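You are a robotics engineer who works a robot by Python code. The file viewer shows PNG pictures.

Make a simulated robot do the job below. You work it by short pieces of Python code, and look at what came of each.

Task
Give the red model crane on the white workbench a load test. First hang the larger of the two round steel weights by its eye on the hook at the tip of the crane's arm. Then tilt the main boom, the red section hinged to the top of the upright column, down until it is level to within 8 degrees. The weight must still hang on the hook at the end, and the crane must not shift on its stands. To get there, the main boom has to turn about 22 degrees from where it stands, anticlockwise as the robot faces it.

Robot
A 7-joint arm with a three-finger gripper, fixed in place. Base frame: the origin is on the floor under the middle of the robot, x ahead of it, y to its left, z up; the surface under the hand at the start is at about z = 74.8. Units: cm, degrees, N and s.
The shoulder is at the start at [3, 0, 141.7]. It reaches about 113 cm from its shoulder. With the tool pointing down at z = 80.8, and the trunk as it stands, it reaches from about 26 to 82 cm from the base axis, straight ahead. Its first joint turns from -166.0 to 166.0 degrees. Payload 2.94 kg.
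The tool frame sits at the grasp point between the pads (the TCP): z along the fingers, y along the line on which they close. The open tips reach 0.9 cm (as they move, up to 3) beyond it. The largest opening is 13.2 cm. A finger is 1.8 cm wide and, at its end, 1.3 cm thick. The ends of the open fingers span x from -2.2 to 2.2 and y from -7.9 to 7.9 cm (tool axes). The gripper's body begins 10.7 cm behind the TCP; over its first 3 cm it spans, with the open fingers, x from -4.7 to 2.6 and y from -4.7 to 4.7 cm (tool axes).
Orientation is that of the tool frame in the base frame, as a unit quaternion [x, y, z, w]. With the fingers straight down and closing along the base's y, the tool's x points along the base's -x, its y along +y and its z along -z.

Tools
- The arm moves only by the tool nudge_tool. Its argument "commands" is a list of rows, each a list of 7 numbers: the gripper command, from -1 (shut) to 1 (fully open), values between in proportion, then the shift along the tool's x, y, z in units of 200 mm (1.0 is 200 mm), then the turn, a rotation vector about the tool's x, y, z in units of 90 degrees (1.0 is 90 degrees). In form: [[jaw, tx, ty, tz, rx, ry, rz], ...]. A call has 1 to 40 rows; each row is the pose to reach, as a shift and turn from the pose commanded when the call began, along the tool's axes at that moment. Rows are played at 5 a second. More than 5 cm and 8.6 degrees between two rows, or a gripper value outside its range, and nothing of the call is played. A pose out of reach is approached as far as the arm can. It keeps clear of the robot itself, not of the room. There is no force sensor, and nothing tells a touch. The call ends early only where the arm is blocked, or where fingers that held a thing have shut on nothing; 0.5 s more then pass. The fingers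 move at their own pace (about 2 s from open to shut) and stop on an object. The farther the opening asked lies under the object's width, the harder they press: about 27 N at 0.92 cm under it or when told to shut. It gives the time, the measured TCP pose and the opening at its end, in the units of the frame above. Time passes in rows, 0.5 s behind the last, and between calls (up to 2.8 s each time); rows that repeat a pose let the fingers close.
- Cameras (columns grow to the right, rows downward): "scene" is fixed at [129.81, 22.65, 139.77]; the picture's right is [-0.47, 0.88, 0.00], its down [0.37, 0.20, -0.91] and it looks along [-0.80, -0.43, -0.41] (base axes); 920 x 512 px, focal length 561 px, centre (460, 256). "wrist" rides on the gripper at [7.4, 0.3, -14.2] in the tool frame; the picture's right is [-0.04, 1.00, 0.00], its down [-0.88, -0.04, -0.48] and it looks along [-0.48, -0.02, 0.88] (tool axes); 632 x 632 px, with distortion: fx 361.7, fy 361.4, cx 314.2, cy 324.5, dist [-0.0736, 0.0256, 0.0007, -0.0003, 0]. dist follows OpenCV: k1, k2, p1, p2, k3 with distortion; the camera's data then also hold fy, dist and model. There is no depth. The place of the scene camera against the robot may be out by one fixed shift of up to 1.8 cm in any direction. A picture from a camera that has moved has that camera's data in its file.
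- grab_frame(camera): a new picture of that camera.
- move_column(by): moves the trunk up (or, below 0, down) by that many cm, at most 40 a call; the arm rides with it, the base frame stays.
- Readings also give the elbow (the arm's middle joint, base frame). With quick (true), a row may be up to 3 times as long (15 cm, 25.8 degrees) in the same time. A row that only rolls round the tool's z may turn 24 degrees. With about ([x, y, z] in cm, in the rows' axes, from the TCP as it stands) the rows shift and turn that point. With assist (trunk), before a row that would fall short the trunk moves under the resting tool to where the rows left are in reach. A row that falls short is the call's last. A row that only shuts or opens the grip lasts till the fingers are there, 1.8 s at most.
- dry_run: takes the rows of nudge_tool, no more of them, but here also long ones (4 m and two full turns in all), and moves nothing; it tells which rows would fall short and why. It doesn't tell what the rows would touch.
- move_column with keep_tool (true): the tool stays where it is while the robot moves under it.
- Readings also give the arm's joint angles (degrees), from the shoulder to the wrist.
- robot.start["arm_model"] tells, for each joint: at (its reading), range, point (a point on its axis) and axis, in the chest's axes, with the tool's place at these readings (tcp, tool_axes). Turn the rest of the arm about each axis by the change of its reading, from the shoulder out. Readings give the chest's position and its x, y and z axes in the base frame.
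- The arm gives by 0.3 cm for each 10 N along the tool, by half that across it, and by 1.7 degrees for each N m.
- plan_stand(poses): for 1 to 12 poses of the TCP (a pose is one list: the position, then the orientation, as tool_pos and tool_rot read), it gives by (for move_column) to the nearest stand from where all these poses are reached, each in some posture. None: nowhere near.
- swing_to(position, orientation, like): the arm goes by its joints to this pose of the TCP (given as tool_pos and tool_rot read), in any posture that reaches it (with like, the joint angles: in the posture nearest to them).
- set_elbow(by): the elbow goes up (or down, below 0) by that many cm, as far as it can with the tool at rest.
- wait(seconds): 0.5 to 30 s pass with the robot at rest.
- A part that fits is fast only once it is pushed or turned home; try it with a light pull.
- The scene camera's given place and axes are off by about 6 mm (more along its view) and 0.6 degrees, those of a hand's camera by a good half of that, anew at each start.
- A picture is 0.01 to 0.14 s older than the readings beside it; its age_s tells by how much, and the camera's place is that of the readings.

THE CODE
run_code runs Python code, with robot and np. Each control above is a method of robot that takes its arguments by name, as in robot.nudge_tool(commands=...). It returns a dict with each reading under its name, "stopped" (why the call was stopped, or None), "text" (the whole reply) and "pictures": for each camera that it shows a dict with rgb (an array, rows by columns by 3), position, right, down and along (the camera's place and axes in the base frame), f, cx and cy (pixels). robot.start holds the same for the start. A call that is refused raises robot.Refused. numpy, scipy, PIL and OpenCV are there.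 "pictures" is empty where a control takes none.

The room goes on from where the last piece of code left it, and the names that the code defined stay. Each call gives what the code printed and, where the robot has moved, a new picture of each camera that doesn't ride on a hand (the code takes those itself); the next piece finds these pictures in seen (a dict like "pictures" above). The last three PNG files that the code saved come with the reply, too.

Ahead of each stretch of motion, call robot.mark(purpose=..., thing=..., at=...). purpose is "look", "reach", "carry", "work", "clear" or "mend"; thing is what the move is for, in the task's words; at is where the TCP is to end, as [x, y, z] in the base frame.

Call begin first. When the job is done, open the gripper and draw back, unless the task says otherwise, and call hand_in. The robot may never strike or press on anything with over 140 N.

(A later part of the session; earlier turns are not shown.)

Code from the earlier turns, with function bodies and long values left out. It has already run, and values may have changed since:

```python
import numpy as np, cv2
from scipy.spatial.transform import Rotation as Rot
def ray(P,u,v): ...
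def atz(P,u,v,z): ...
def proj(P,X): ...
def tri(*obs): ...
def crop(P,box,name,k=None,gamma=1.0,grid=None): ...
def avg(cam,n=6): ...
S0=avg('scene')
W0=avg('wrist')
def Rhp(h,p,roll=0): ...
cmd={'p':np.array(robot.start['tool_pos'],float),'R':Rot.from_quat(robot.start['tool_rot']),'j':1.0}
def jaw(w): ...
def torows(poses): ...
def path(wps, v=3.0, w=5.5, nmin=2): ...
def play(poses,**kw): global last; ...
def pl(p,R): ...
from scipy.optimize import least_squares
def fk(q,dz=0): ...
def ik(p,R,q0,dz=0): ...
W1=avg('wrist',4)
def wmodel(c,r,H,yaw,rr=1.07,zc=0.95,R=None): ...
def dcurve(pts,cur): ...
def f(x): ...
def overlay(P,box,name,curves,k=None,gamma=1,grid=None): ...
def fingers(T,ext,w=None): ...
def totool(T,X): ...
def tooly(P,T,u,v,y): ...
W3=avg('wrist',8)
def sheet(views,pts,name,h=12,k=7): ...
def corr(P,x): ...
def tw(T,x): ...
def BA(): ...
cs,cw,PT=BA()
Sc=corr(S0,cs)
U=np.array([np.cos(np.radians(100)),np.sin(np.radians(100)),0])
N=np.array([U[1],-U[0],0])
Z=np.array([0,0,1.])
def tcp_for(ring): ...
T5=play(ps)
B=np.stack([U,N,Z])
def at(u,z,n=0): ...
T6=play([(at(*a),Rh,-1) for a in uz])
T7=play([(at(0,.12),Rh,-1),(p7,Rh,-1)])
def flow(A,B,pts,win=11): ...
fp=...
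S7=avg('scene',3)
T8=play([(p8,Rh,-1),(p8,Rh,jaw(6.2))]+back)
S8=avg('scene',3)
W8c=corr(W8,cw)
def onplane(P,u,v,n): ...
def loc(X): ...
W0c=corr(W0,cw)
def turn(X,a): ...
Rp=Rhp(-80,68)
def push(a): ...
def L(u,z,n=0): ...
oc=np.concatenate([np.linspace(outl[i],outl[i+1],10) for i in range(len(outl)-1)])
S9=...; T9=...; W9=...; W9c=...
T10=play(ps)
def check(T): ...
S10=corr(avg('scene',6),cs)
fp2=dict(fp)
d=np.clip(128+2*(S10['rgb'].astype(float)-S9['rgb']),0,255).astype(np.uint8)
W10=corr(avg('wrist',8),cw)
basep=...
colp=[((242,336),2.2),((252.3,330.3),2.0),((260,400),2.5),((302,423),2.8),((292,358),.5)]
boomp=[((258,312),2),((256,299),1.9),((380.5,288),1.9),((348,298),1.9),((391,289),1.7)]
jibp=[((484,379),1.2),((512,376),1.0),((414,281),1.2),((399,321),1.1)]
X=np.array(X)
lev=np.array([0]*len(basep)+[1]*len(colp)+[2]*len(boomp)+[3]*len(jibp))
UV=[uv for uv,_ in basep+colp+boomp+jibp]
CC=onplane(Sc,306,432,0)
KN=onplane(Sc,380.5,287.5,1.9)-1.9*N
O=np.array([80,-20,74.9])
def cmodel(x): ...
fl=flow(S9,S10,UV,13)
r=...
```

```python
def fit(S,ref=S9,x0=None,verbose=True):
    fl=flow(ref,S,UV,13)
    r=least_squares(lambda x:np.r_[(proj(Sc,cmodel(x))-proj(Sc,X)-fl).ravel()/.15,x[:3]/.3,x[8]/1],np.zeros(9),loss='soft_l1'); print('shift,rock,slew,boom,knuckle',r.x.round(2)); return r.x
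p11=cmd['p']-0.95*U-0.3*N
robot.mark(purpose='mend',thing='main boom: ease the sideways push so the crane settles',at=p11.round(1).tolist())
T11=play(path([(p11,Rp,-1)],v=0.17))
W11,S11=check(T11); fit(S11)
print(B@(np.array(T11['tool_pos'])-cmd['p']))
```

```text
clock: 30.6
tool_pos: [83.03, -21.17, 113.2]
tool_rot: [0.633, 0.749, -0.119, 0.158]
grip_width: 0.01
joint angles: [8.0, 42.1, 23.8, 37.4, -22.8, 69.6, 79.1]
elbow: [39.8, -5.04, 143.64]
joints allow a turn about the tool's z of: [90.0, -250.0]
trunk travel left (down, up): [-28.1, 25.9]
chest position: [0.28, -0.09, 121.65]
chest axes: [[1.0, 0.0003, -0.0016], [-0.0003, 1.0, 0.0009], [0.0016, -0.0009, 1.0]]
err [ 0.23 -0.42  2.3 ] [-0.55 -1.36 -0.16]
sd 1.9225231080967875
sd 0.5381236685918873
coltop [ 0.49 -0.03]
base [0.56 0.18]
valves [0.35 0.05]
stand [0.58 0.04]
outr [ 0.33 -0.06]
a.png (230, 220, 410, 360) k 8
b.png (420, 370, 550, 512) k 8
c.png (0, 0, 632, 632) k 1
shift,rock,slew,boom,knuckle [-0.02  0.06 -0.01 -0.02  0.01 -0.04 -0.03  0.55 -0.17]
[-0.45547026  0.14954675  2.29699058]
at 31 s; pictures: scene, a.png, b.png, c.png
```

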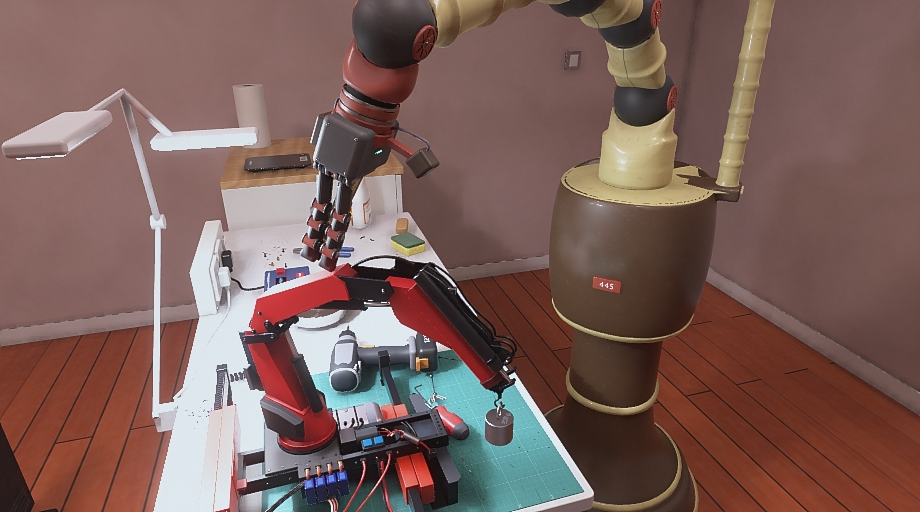

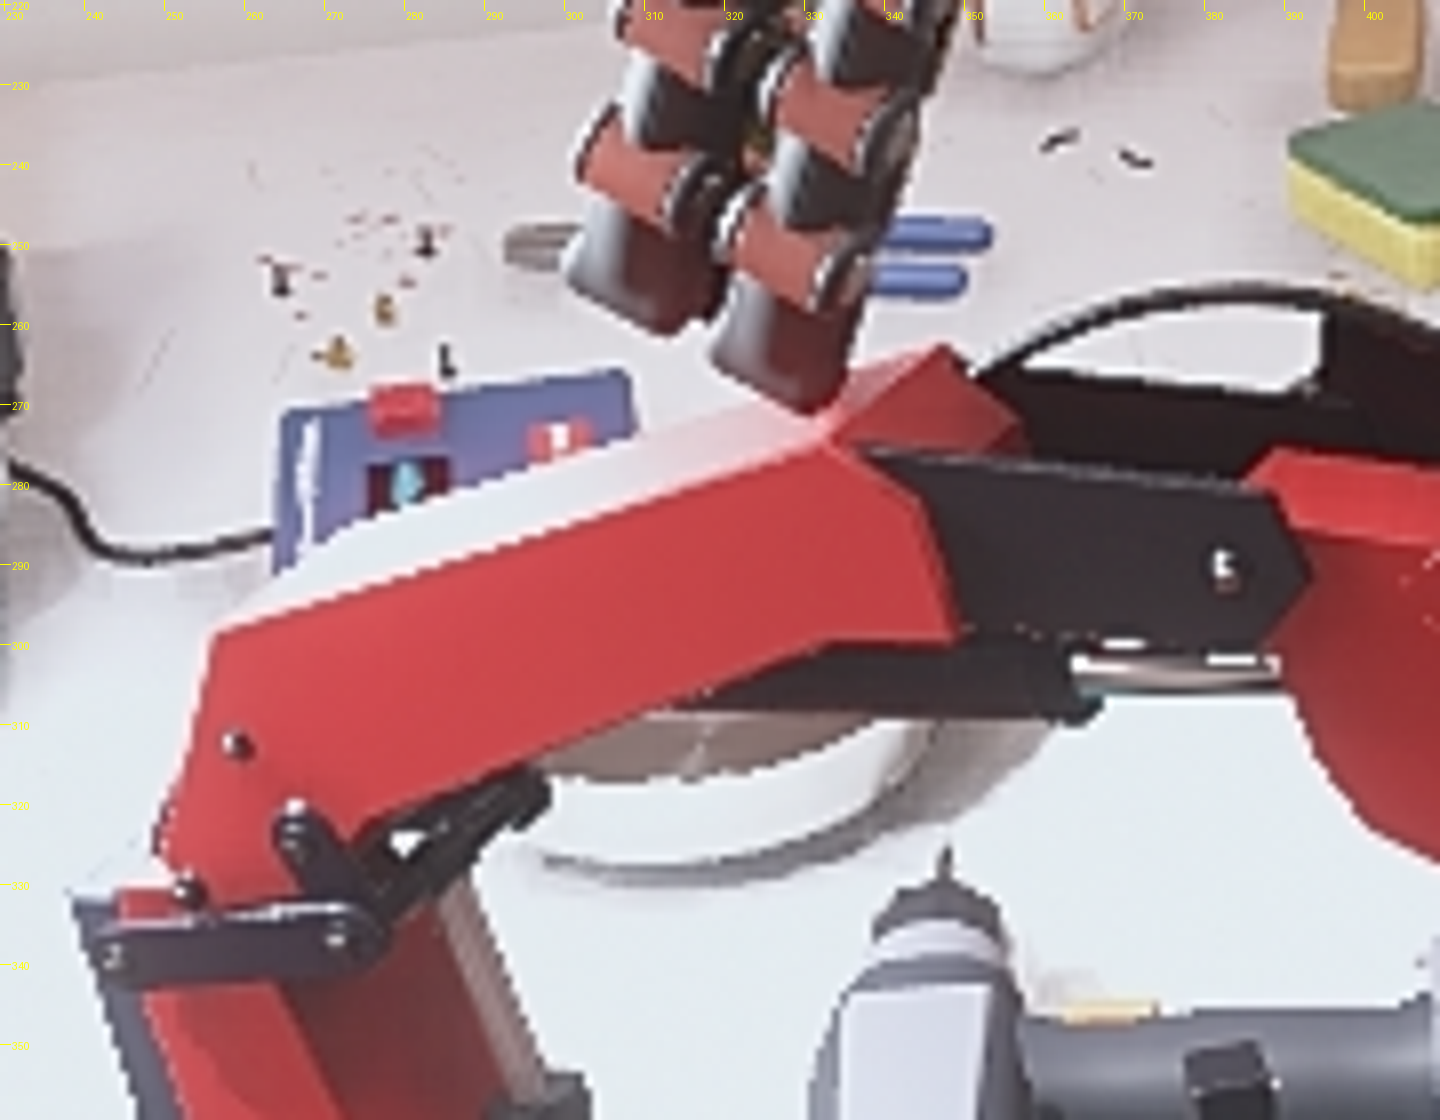

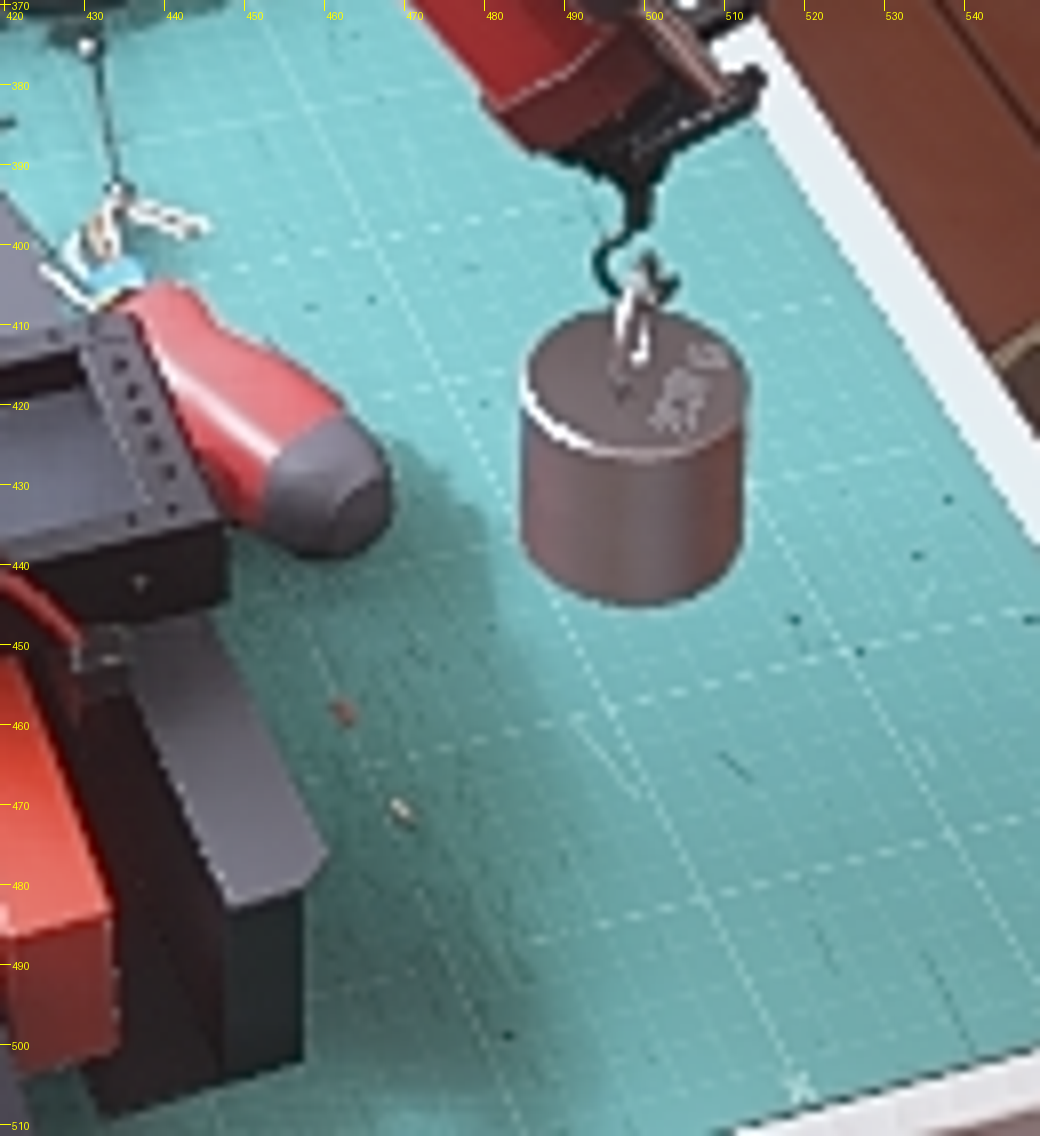

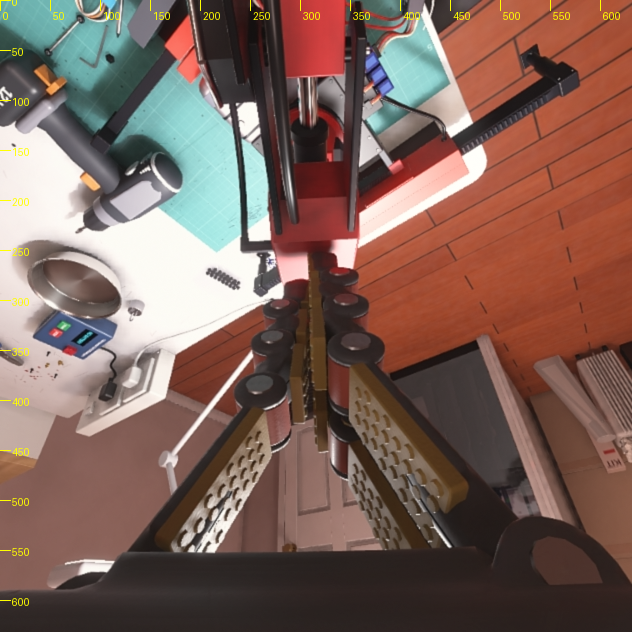

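```python
for a,b in [((420,266.5),(476,455.5)),((425,260.5),(476,446))]:
    Y,e=tri((Sc,*a),(W0c,*b)); print(loc(Y),e)
Rq=Rhp(-80,80); cq=np.array([0.55,0,2.8]); K0=L(11.1,112.9,.3)
pa=turn(K0,.9)-Rq.apply(cq)+1.3*Z+0.2*N
l=loc(cmd['p']); print(l,loc(pa))
up=[(cmd['p']+dz*Z-min(dz,2.3)/2.3*(.45*U-.3*N),Rp,-1) for dz in (.4,1.0,1.7,2.5)]
save=dict(cmd); cmd.update(p=up[-1][0])
ps=up+path([(L(-1,117.5,.1),Rhp(-80,70),-1),(L(5,119,.3),Rhp(-80,76),-1),(pa,Rq,-1)],v=1.9); cmd.update(save)
print([min(np.linalg.norm(oc-loc(p+R.apply(c))[[0,2]],axis=1).min() for c in ([2.2,0,3],[-2.2,0,3])).round(1).item() for p,R,j in ps])
d=robot.dry_run(commands=torows(ps))['text']; print(d)
if 'every row' in d:
    robot.mark(purpose='reach',thing='outer end of the main boom, at the knuckle',at=(pa-1.3*Z).round(1).tolist())
    T12=play(ps)
    W12=corr(avg('wrist',8),cw); S12=corr(avg('scene',4),cs); fit(S12)
    mk=[np.array([turn(K0,.9),tw(T12,cq)])]
    overlay(W12,(200,170,420,390),'a.png',mk,k=5,gamma=.6)
    overlay(S12,(370,210,470,310),'b.png',mk,k=11,gamma=.6)
```

```text
[ 11.06   0.95 112.67] [0.08, 0.08]
[ 11.02  -0.8  112.65] [0.05, 0.05]
[ -1.49  -0.4  110.9 ] [ 11.24   0.5  116.67]
[3.0, 2.5, 1.9, 1.3, 1.0, 2.2, 3.0, 2.6, 2.3, 2.2, 1.5, 0.7, 0.5]
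every row is in reach
clock: 33.6
tool_pos: [81.39, -7.81, 116.7]
tool_rot: [0.64, 0.764, -0.056, 0.068]
grip_width: 0.01
joint angles: [2.5, 38.2, 21.5, 40.4, -10.1, 77.3, 79.5]
elbow: [38.17, -1.32, 147.06]
joints allow a turn about the tool's z of: [90.0, -250.0]
trunk travel left (down, up): [-28.1, 25.9]
chest position: [0.74, 0.04, 121.6]
chest axes: [[1.0, -0.0001, -0.0067], [0.0001, 1.0, -0.0009], [0.0067, 0.0009, 1.0]]
err [-0.09  0.25  0.03] [-0.09 -0.1   0.1 ]
sd 4.55803271696586
sd 0.6032845275312175
shift,rock,slew,boom,knuckle [-0.01  0.08  0.01  0.02 -0.01 -0.05 -0.05  0.56 -0.17]
a.png (200, 170, 420, 390) k 5
b.png (370, 210, 470, 310) k 11
at 34 s; pictures: scene, a.png, b.png
```

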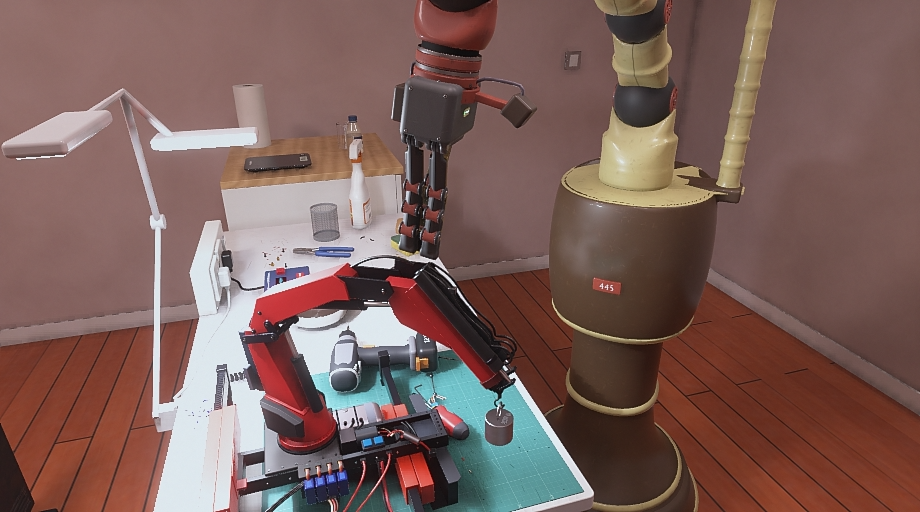

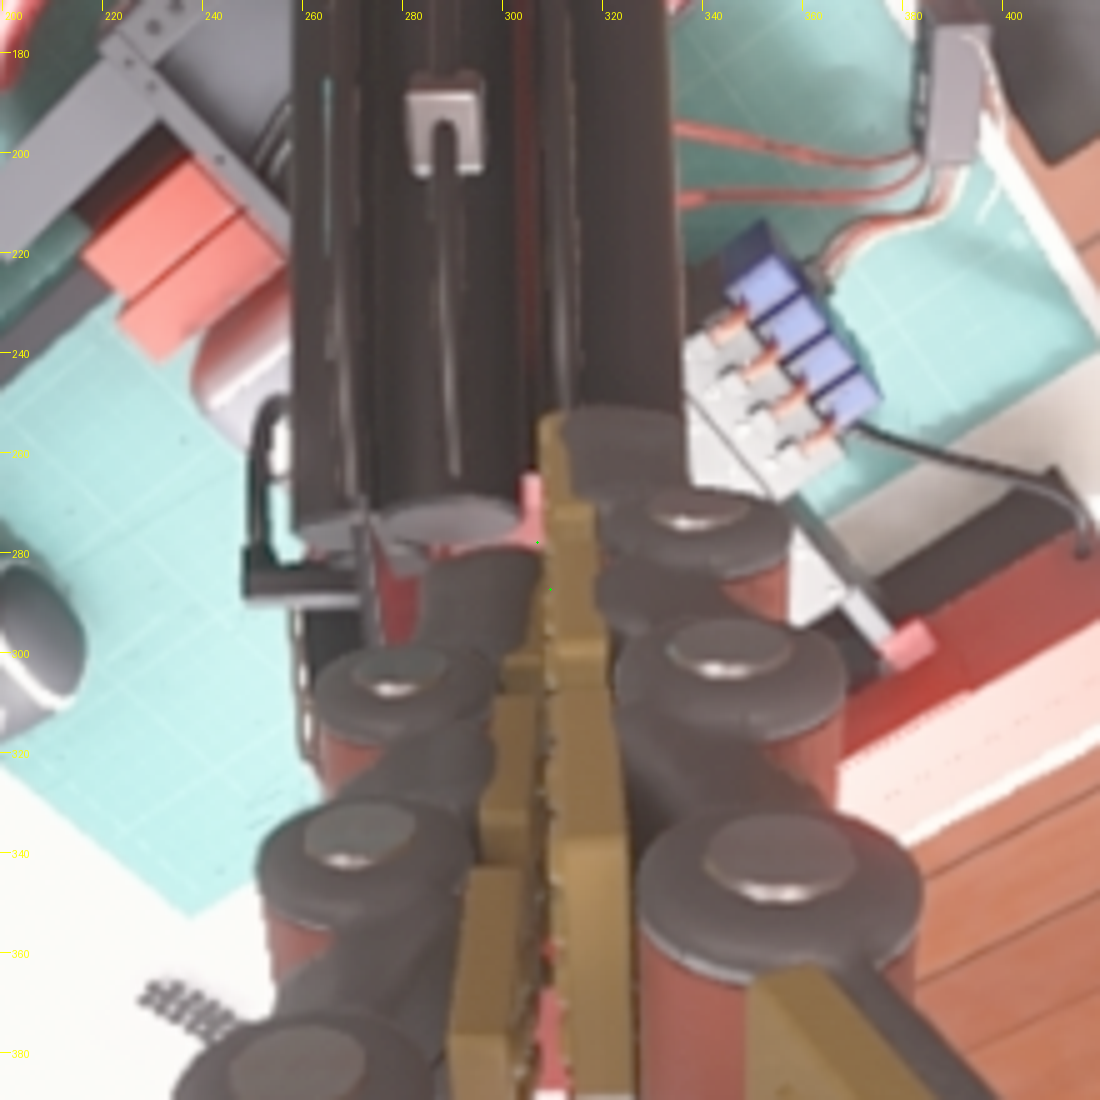

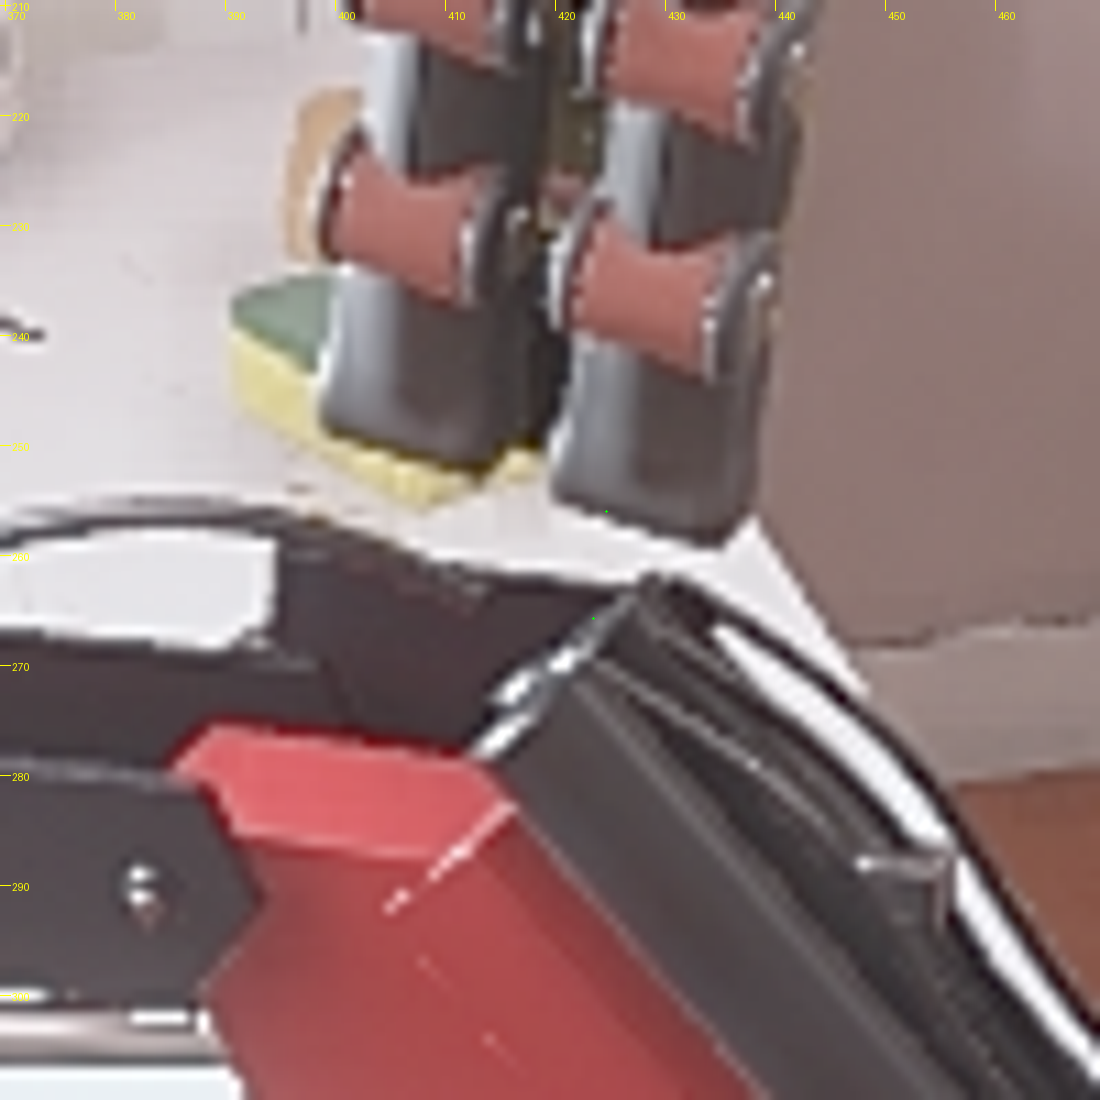

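```python
rim,e=tri((S12,427,263),(W12,290,269)); print(loc(rim),e,loc(tw(T12,cq)))
K1=rim+0.85*N                       # between the two cylinder ends, boom at 0.9 deg
d=K1-tw(T12,cq); print(B@d)
pc=cmd['p']+d                      # commanded TCP at first touch
def pk(a,dl): return pc+(turn(K1,a-.9)-K1)-dl*Z+0.08*dl*U-0.12*dl*N
robot.mark(purpose='work',thing='main boom, tilt down to level',at=pk(22,1).round(1).tolist())
ps=[(pk(.9,dl),Rq,-1) for dl in (-1.0,-.5,-.05,.35,.7,1.05,1.4)]+[(pk(a,1.5),Rq,-1) for a in (1.4,2.1,2.7,3.0)]
print([loc(p[0]).tolist() for p in ps])
T13=play(ps)
W13,S13=check(T13)
print(B@(np.array(T13['tool_pos'])-cmd['p']))
def flow(A,B_,pts,win=11,guess=None):
    a=cv2.cvtColor(A['rgb'],cv2.COLOR_RGB2GRAY); b=cv2.cvtColor(B_['rgb'],cv2.COLOR_RGB2GRAY)
    p=np.array(pts,np.float32)[:,None]; g=p.copy() if guess is None else (p+np.array(guess,np.float32)[:,None]).astype(np.float32)
    q,s,e=cv2.calcOpticalFlowPyrLK(a,b,p,g,winSize=(win,win),maxLevel=1,flags=cv2.OPTFLOW_USE_INITIAL_FLOW); return (q-p)[:,0].round(2)
fit(S13)
```

```text
[ 11.59  -0.54 112.41] [0.19, 0.19] [ 11.55   0.46 113.85]
[ 0.0444997  -0.15280534 -1.43694083]
[[11.2, 0.47, 116.24], [11.24, 0.41, 115.74], [11.28, 0.35, 115.29], [11.31, 0.31, 114.89], [11.34, 0.26, 114.54], [11.37, 0.22, 114.19], [11.4, 0.18, 113.84], [11.51, 0.17, 113.52], [11.65, 0.17, 113.22], [11.77, 0.17, 112.96], [11.83, 0.17, 112.82]]
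clock: 36.0
tool_pos: [81.18, -7.72, 114.62]
tool_rot: [0.639, 0.763, -0.054, 0.075]
grip_width: 0.01
joint angles: [2.2, 38.2, 23.1, 41.6, -10.6, 74.3, 80.3]
elbow: [38.45, -1.35, 146.56]
joints allow a turn about the tool's z of: [90.0, -250.0]
trunk travel left (down, up): [-28.1, 25.9]
chest position: [0.33, -0.14, 121.68]
chest axes: [[1.0, -0.0002, -0.0026], [0.0002, 1.0, -0.0001], [0.0026, 0.0001, 1.0]]
err [ 0.13 -0.19  1.8 ] [-0.44 -0.86  0.18]
sd 3.9223985832860233
sd 0.5374777322054886
coltop [ 0.59 -0.03]
base [0.52 0.2 ]
valves [0.38 0.1 ]
stand [0.58 0.07]
outr [ 0.27 -0.23]
a.png (230, 220, 410, 360) k 8
b.png (420, 370, 550, 512) k 8
c.png (0, 0, 632, 632) k 1
[-0.20907797  0.09602573  1.79505153]
shift,rock,slew,boom,knuckle [-0.02  0.07  0.   -0.08  0.03 -0.04 -0.01  0.7  -0.05]
at 36 s; pictures: scene, a.png, b.png, c.png
```

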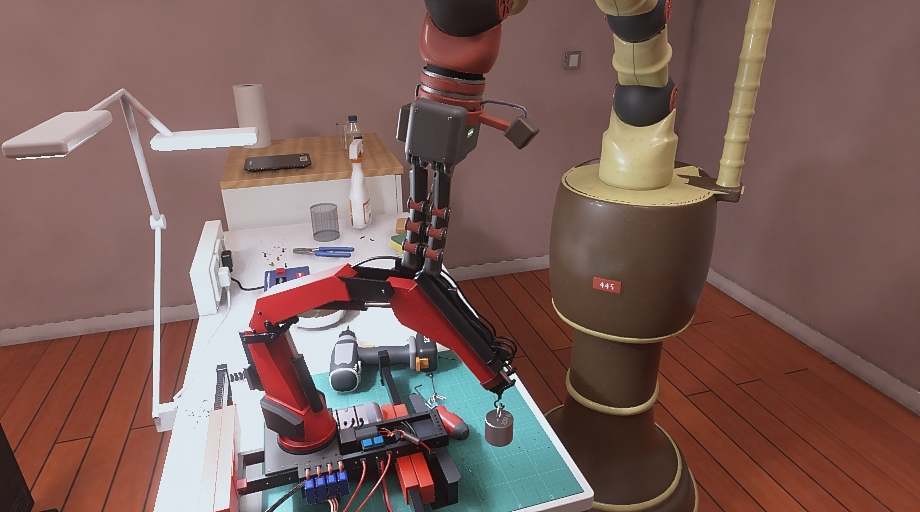

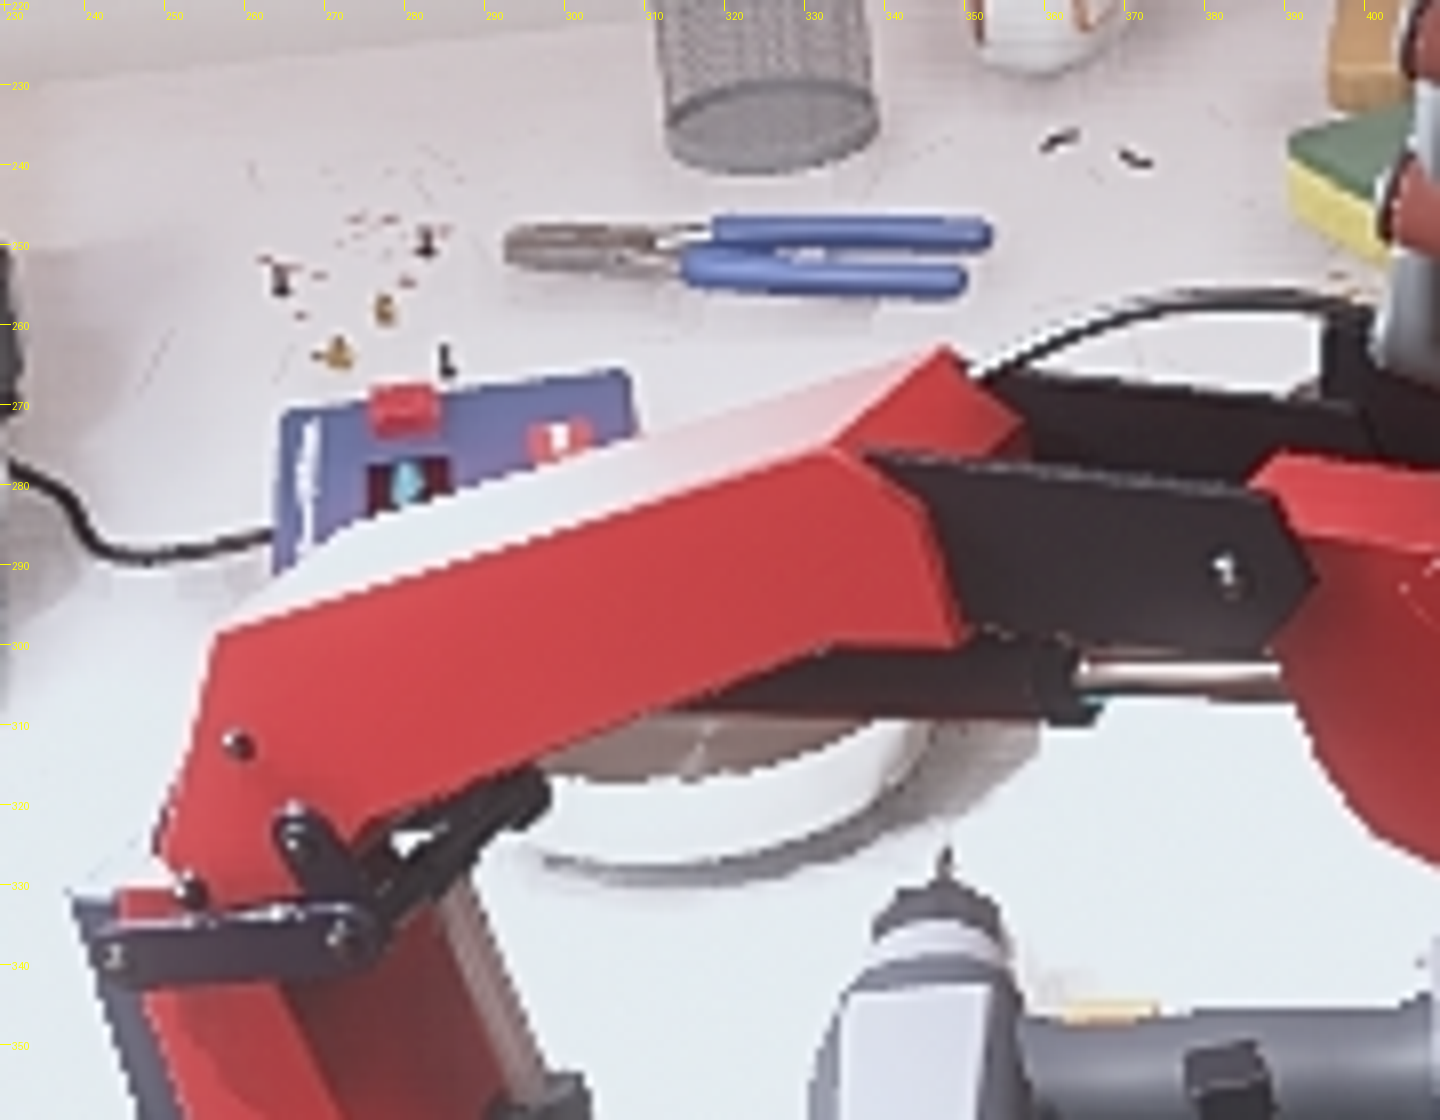

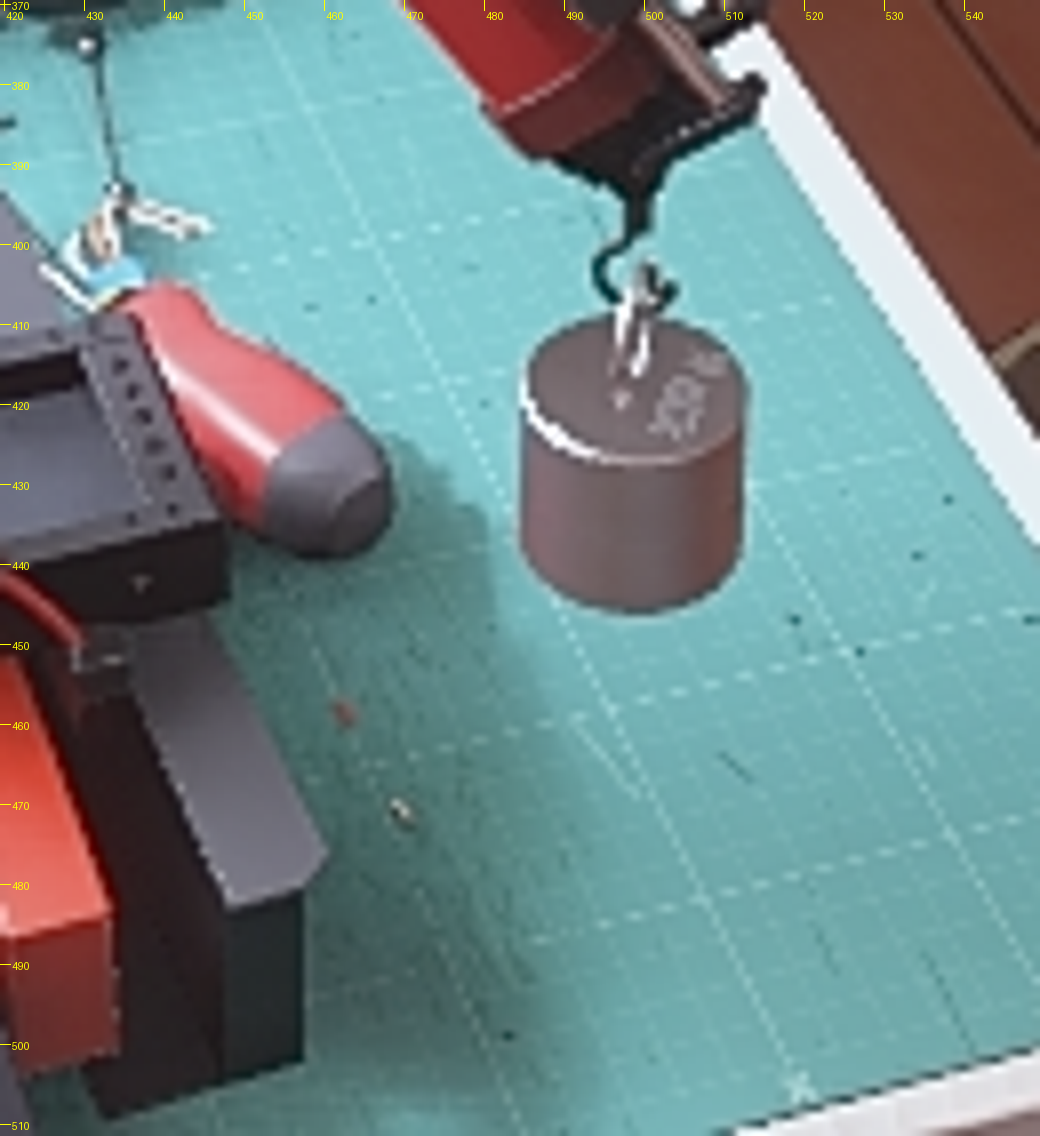

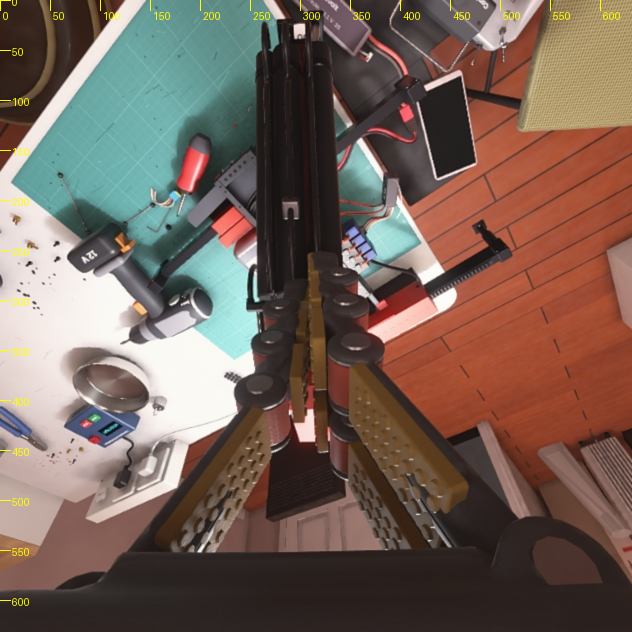

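```python
T14=robot.wait(seconds=1.5); print(T14['text'])
print(B@(np.array(T14['tool_pos'])-cmd['p']))
S14=corr(avg('scene',4),cs); W14=corr(avg('wrist',4),cw); fit(S14)
keys=['jibtip','bracket','knuckle','boomroot','coltop','outr_end','base']
for nm,S in [('7',S7),('8',S8),('9',S9),('10',S10),('11',S11),('12',S12),('13',S13),('14',S14)]: print(nm,flow(S0,S,[fp2[k] for k in keys],15).astype(float).round(2).tolist())
crop(S14,(230,290,320,380),'a.png',k=13,gamma=.6,grid=5)
crop(W3,(20,400,160,590),'b.png',k=7,gamma=.6)
crop(W1,(255,430,365,555),'c.png',k=10,gamma=.6)
```

```text
clock: 37.5
tool_pos: [81.04, -7.59, 114.58]
tool_rot: [0.639, 0.764, -0.055, 0.074]
grip_width: 0.01
joint angles: [2.2, 38.3, 23.0, 41.5, -10.6, 74.4, 80.3]
elbow: [38.48, -1.23, 146.26]
trunk travel left (down, up): [-28.1, 25.9]
chest position: [0.34, -0.11, 121.67]
chest axes: [[1.0, 0.0, -0.0027], [0.0, 1.0, -0.0002], [0.0027, 0.0002, 1.0]]
[-0.05674222 -0.01927309  1.75505153]
sd 0.6031875879490832
sd 2.646641844655707
shift,rock,slew,boom,knuckle [-0.01  0.08 -0.   -0.04  0.   -0.06 -0.01  0.7   0.12]
7 [[-0.14, 0.53], [0.16, 0.66], [-0.08, 0.58], [0.07, 0.08], [0.04, -0.02], [0.0, -0.02], [-0.05, 0.04]]
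8 [[-0.28, 1.15], [0.22, 1.08], [0.22, 0.63], [0.1, 0.09], [0.02, -0.06], [0.01, -0.01], [-0.06, 0.05]]
9 [[-0.18, 1.1], [0.22, 1.21], [0.18, 0.86], [0.1, 0.1], [0.02, -0.07], [0.02, -0.01], [-0.03, 0.03]]
10 [[1.66, 6.5], [3.22, 6.52], [3.55, 6.25], [1.39, 0.56], [0.72, -0.26], [-0.19, -2.85], [0.51, -0.05]]
11 [[0.18, 3.55], [1.32, 3.51], [1.45, 2.74], [0.95, 0.36], [0.5, -0.02], [0.42, -0.07], [0.57, 0.17]]
12 [[0.11, 3.46], [1.22, 3.38], [1.4, 2.64], [0.86, 0.36], [0.47, -0.03], [0.44, 0.0], [0.52, 0.16]]
13 [[0.21, 4.42], [1.69, 4.21], [1.88, 3.03], [1.06, 0.47], [0.58, -0.02], [0.37, -0.23], [0.53, 0.19]]
14 [[-0.15, 4.54], [1.69, 4.29], [1.82, 2.92], [1.08, 0.49], [0.62, 0.01], [0.49, -0.1], [0.55, 0.23]]
a.png (230, 290, 320, 380) k 13
b.png (20, 400, 160, 590) k 7
c.png (255, 430, 365, 555) k 10
at 38 s; pictures: scene, a.png, b.png, c.png
```

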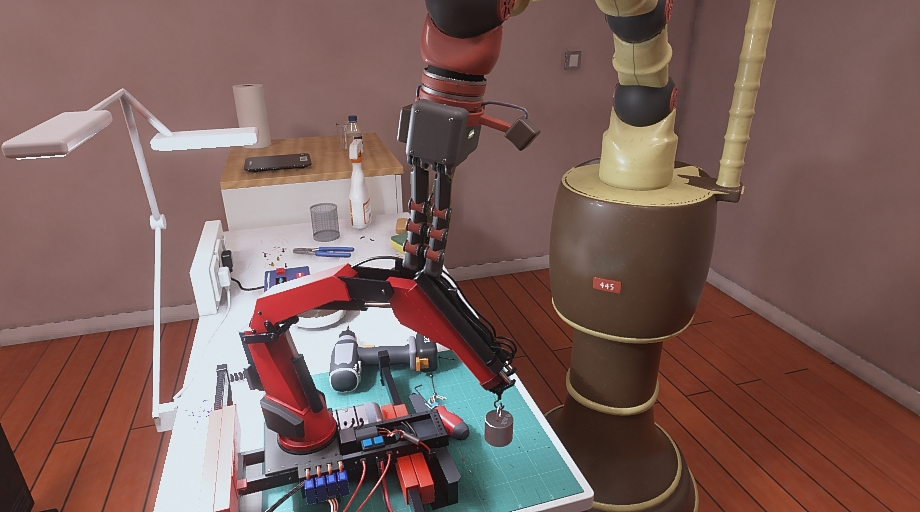

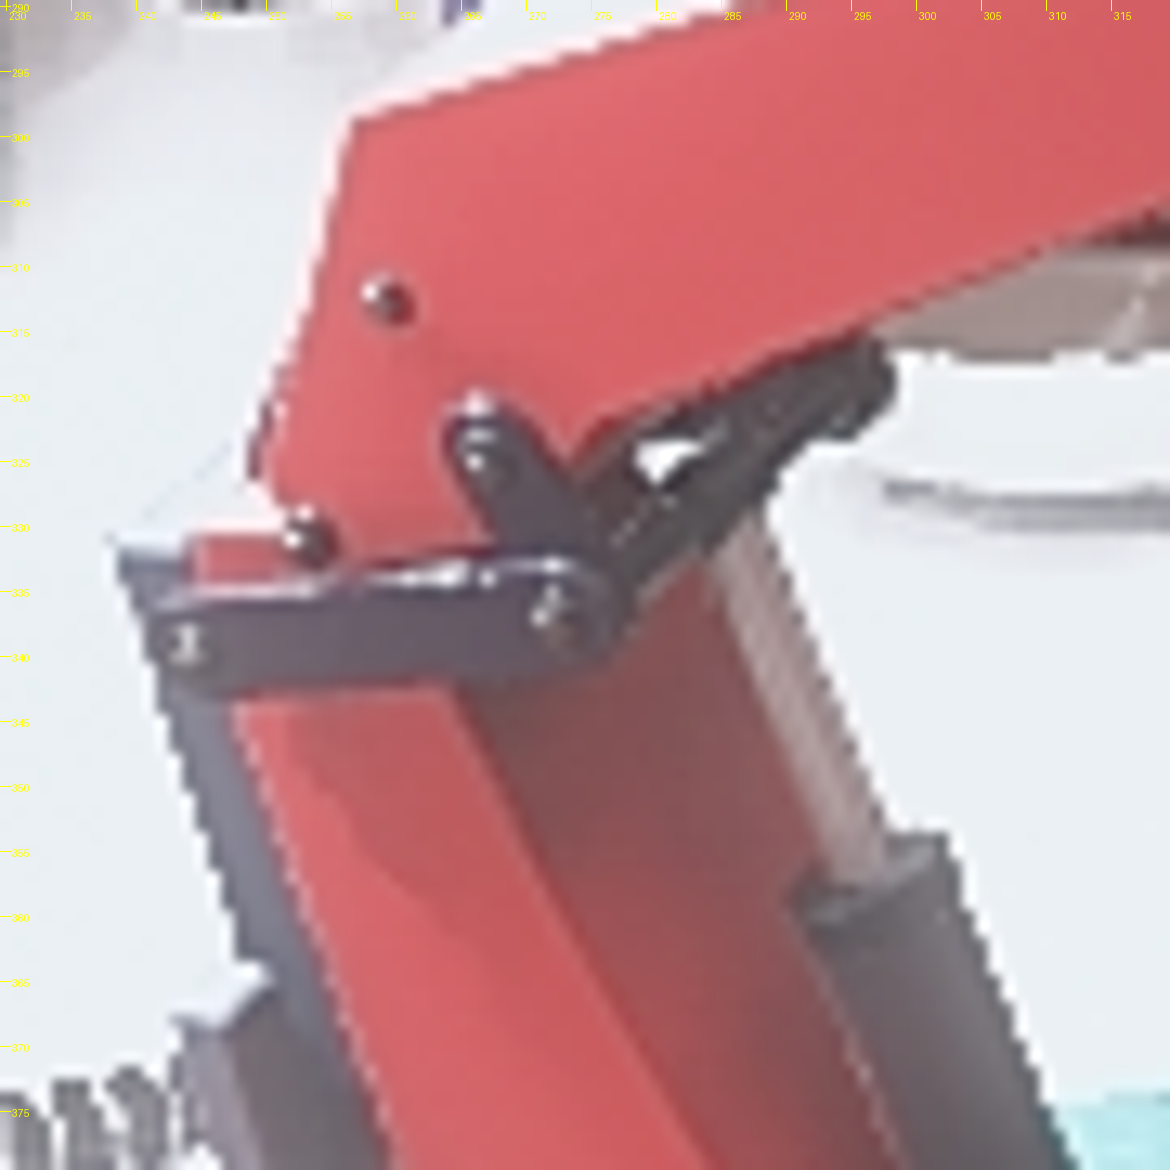

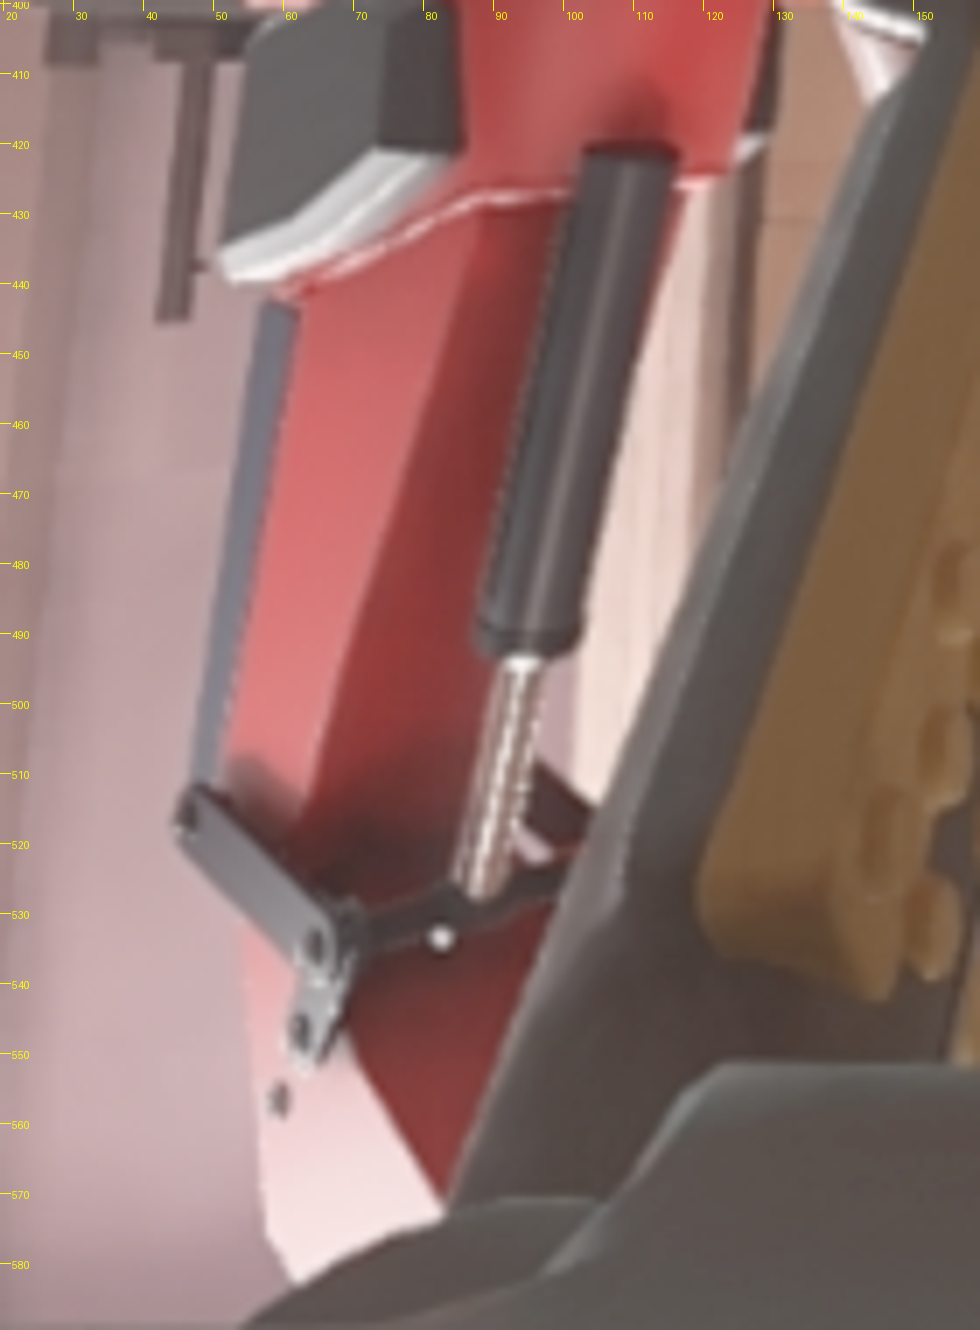

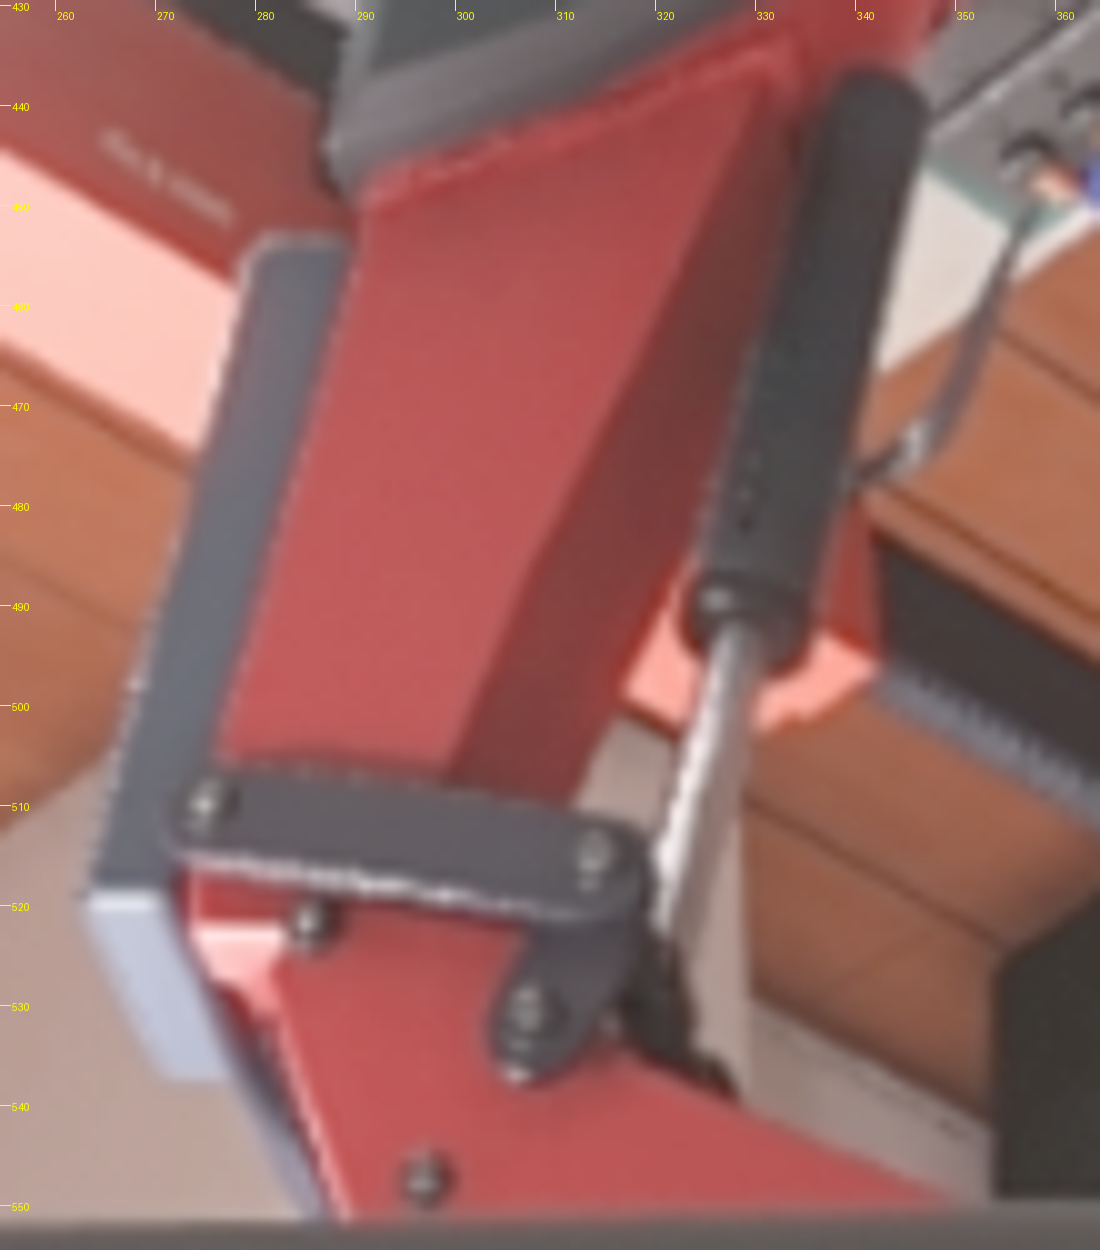

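```python
p15=cmd['p']-0.8*Z
T15=play(path([(p15,Rq,-1)],v=0.2))
def state(T):
    S=corr(avg('scene',3),cs); print('err UNZ',(B@(np.array(T['tool_pos'])-cmd['p'])).round(2),'chest',T['chest axes'][2])
    print(flow(S0,S,[fp2[k] for k in keys],15).astype(float).round(2).tolist()); fit(S); return S
S15=state(T15); W15=corr(avg('wrist',6),cw)
crop(S15,(370,220,470,320),'a.png',k=11,gamma=.6)
crop(W15,(220,190,400,370),'b.png',k=6,gamma=.55)
```

```text
clock: 38.7
tool_pos: [81.12, -7.48, 114.33]
tool_rot: [0.639, 0.764, -0.054, 0.075]
grip_width: 0.01
joint angles: [2.1, 38.6, 23.1, 41.4, -10.6, 74.0, 80.4]
elbow: [38.8, -1.24, 146.17]
joints allow a turn about the tool's z of: [90.0, -250.0]
trunk travel left (down, up): [-28.1, 25.9]
chest position: [0.21, 0.02, 121.55]
chest axes: [[1.0, 0.0001, -0.001], [-0.0001, 1.0, -0.0007], [0.001, 0.0007, 1.0]]
err [0.07 0.05 2.31] [-0.43 -0.85  0.25]
sd 0.5376517371362421
err UNZ [0.04 0.08 2.31] chest [0.001, 0.0007, 1.0]
[[-0.22, 6.13], [2.35, 5.46], [2.32, 4.55], [1.27, 0.61], [0.7, 0.01], [0.47, -0.23], [0.57, 0.26]]
shift,rock,slew,boom,knuckle [-0.02  0.07 -0.   -0.09  0.05 -0.06 -0.05  1.08 -0.28]
sd 3.628960480886718
a.png (370, 220, 470, 320) k 11
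b.png (220, 190, 400, 370) k 6
at 39 s; pictures: scene, a.png, b.png
```

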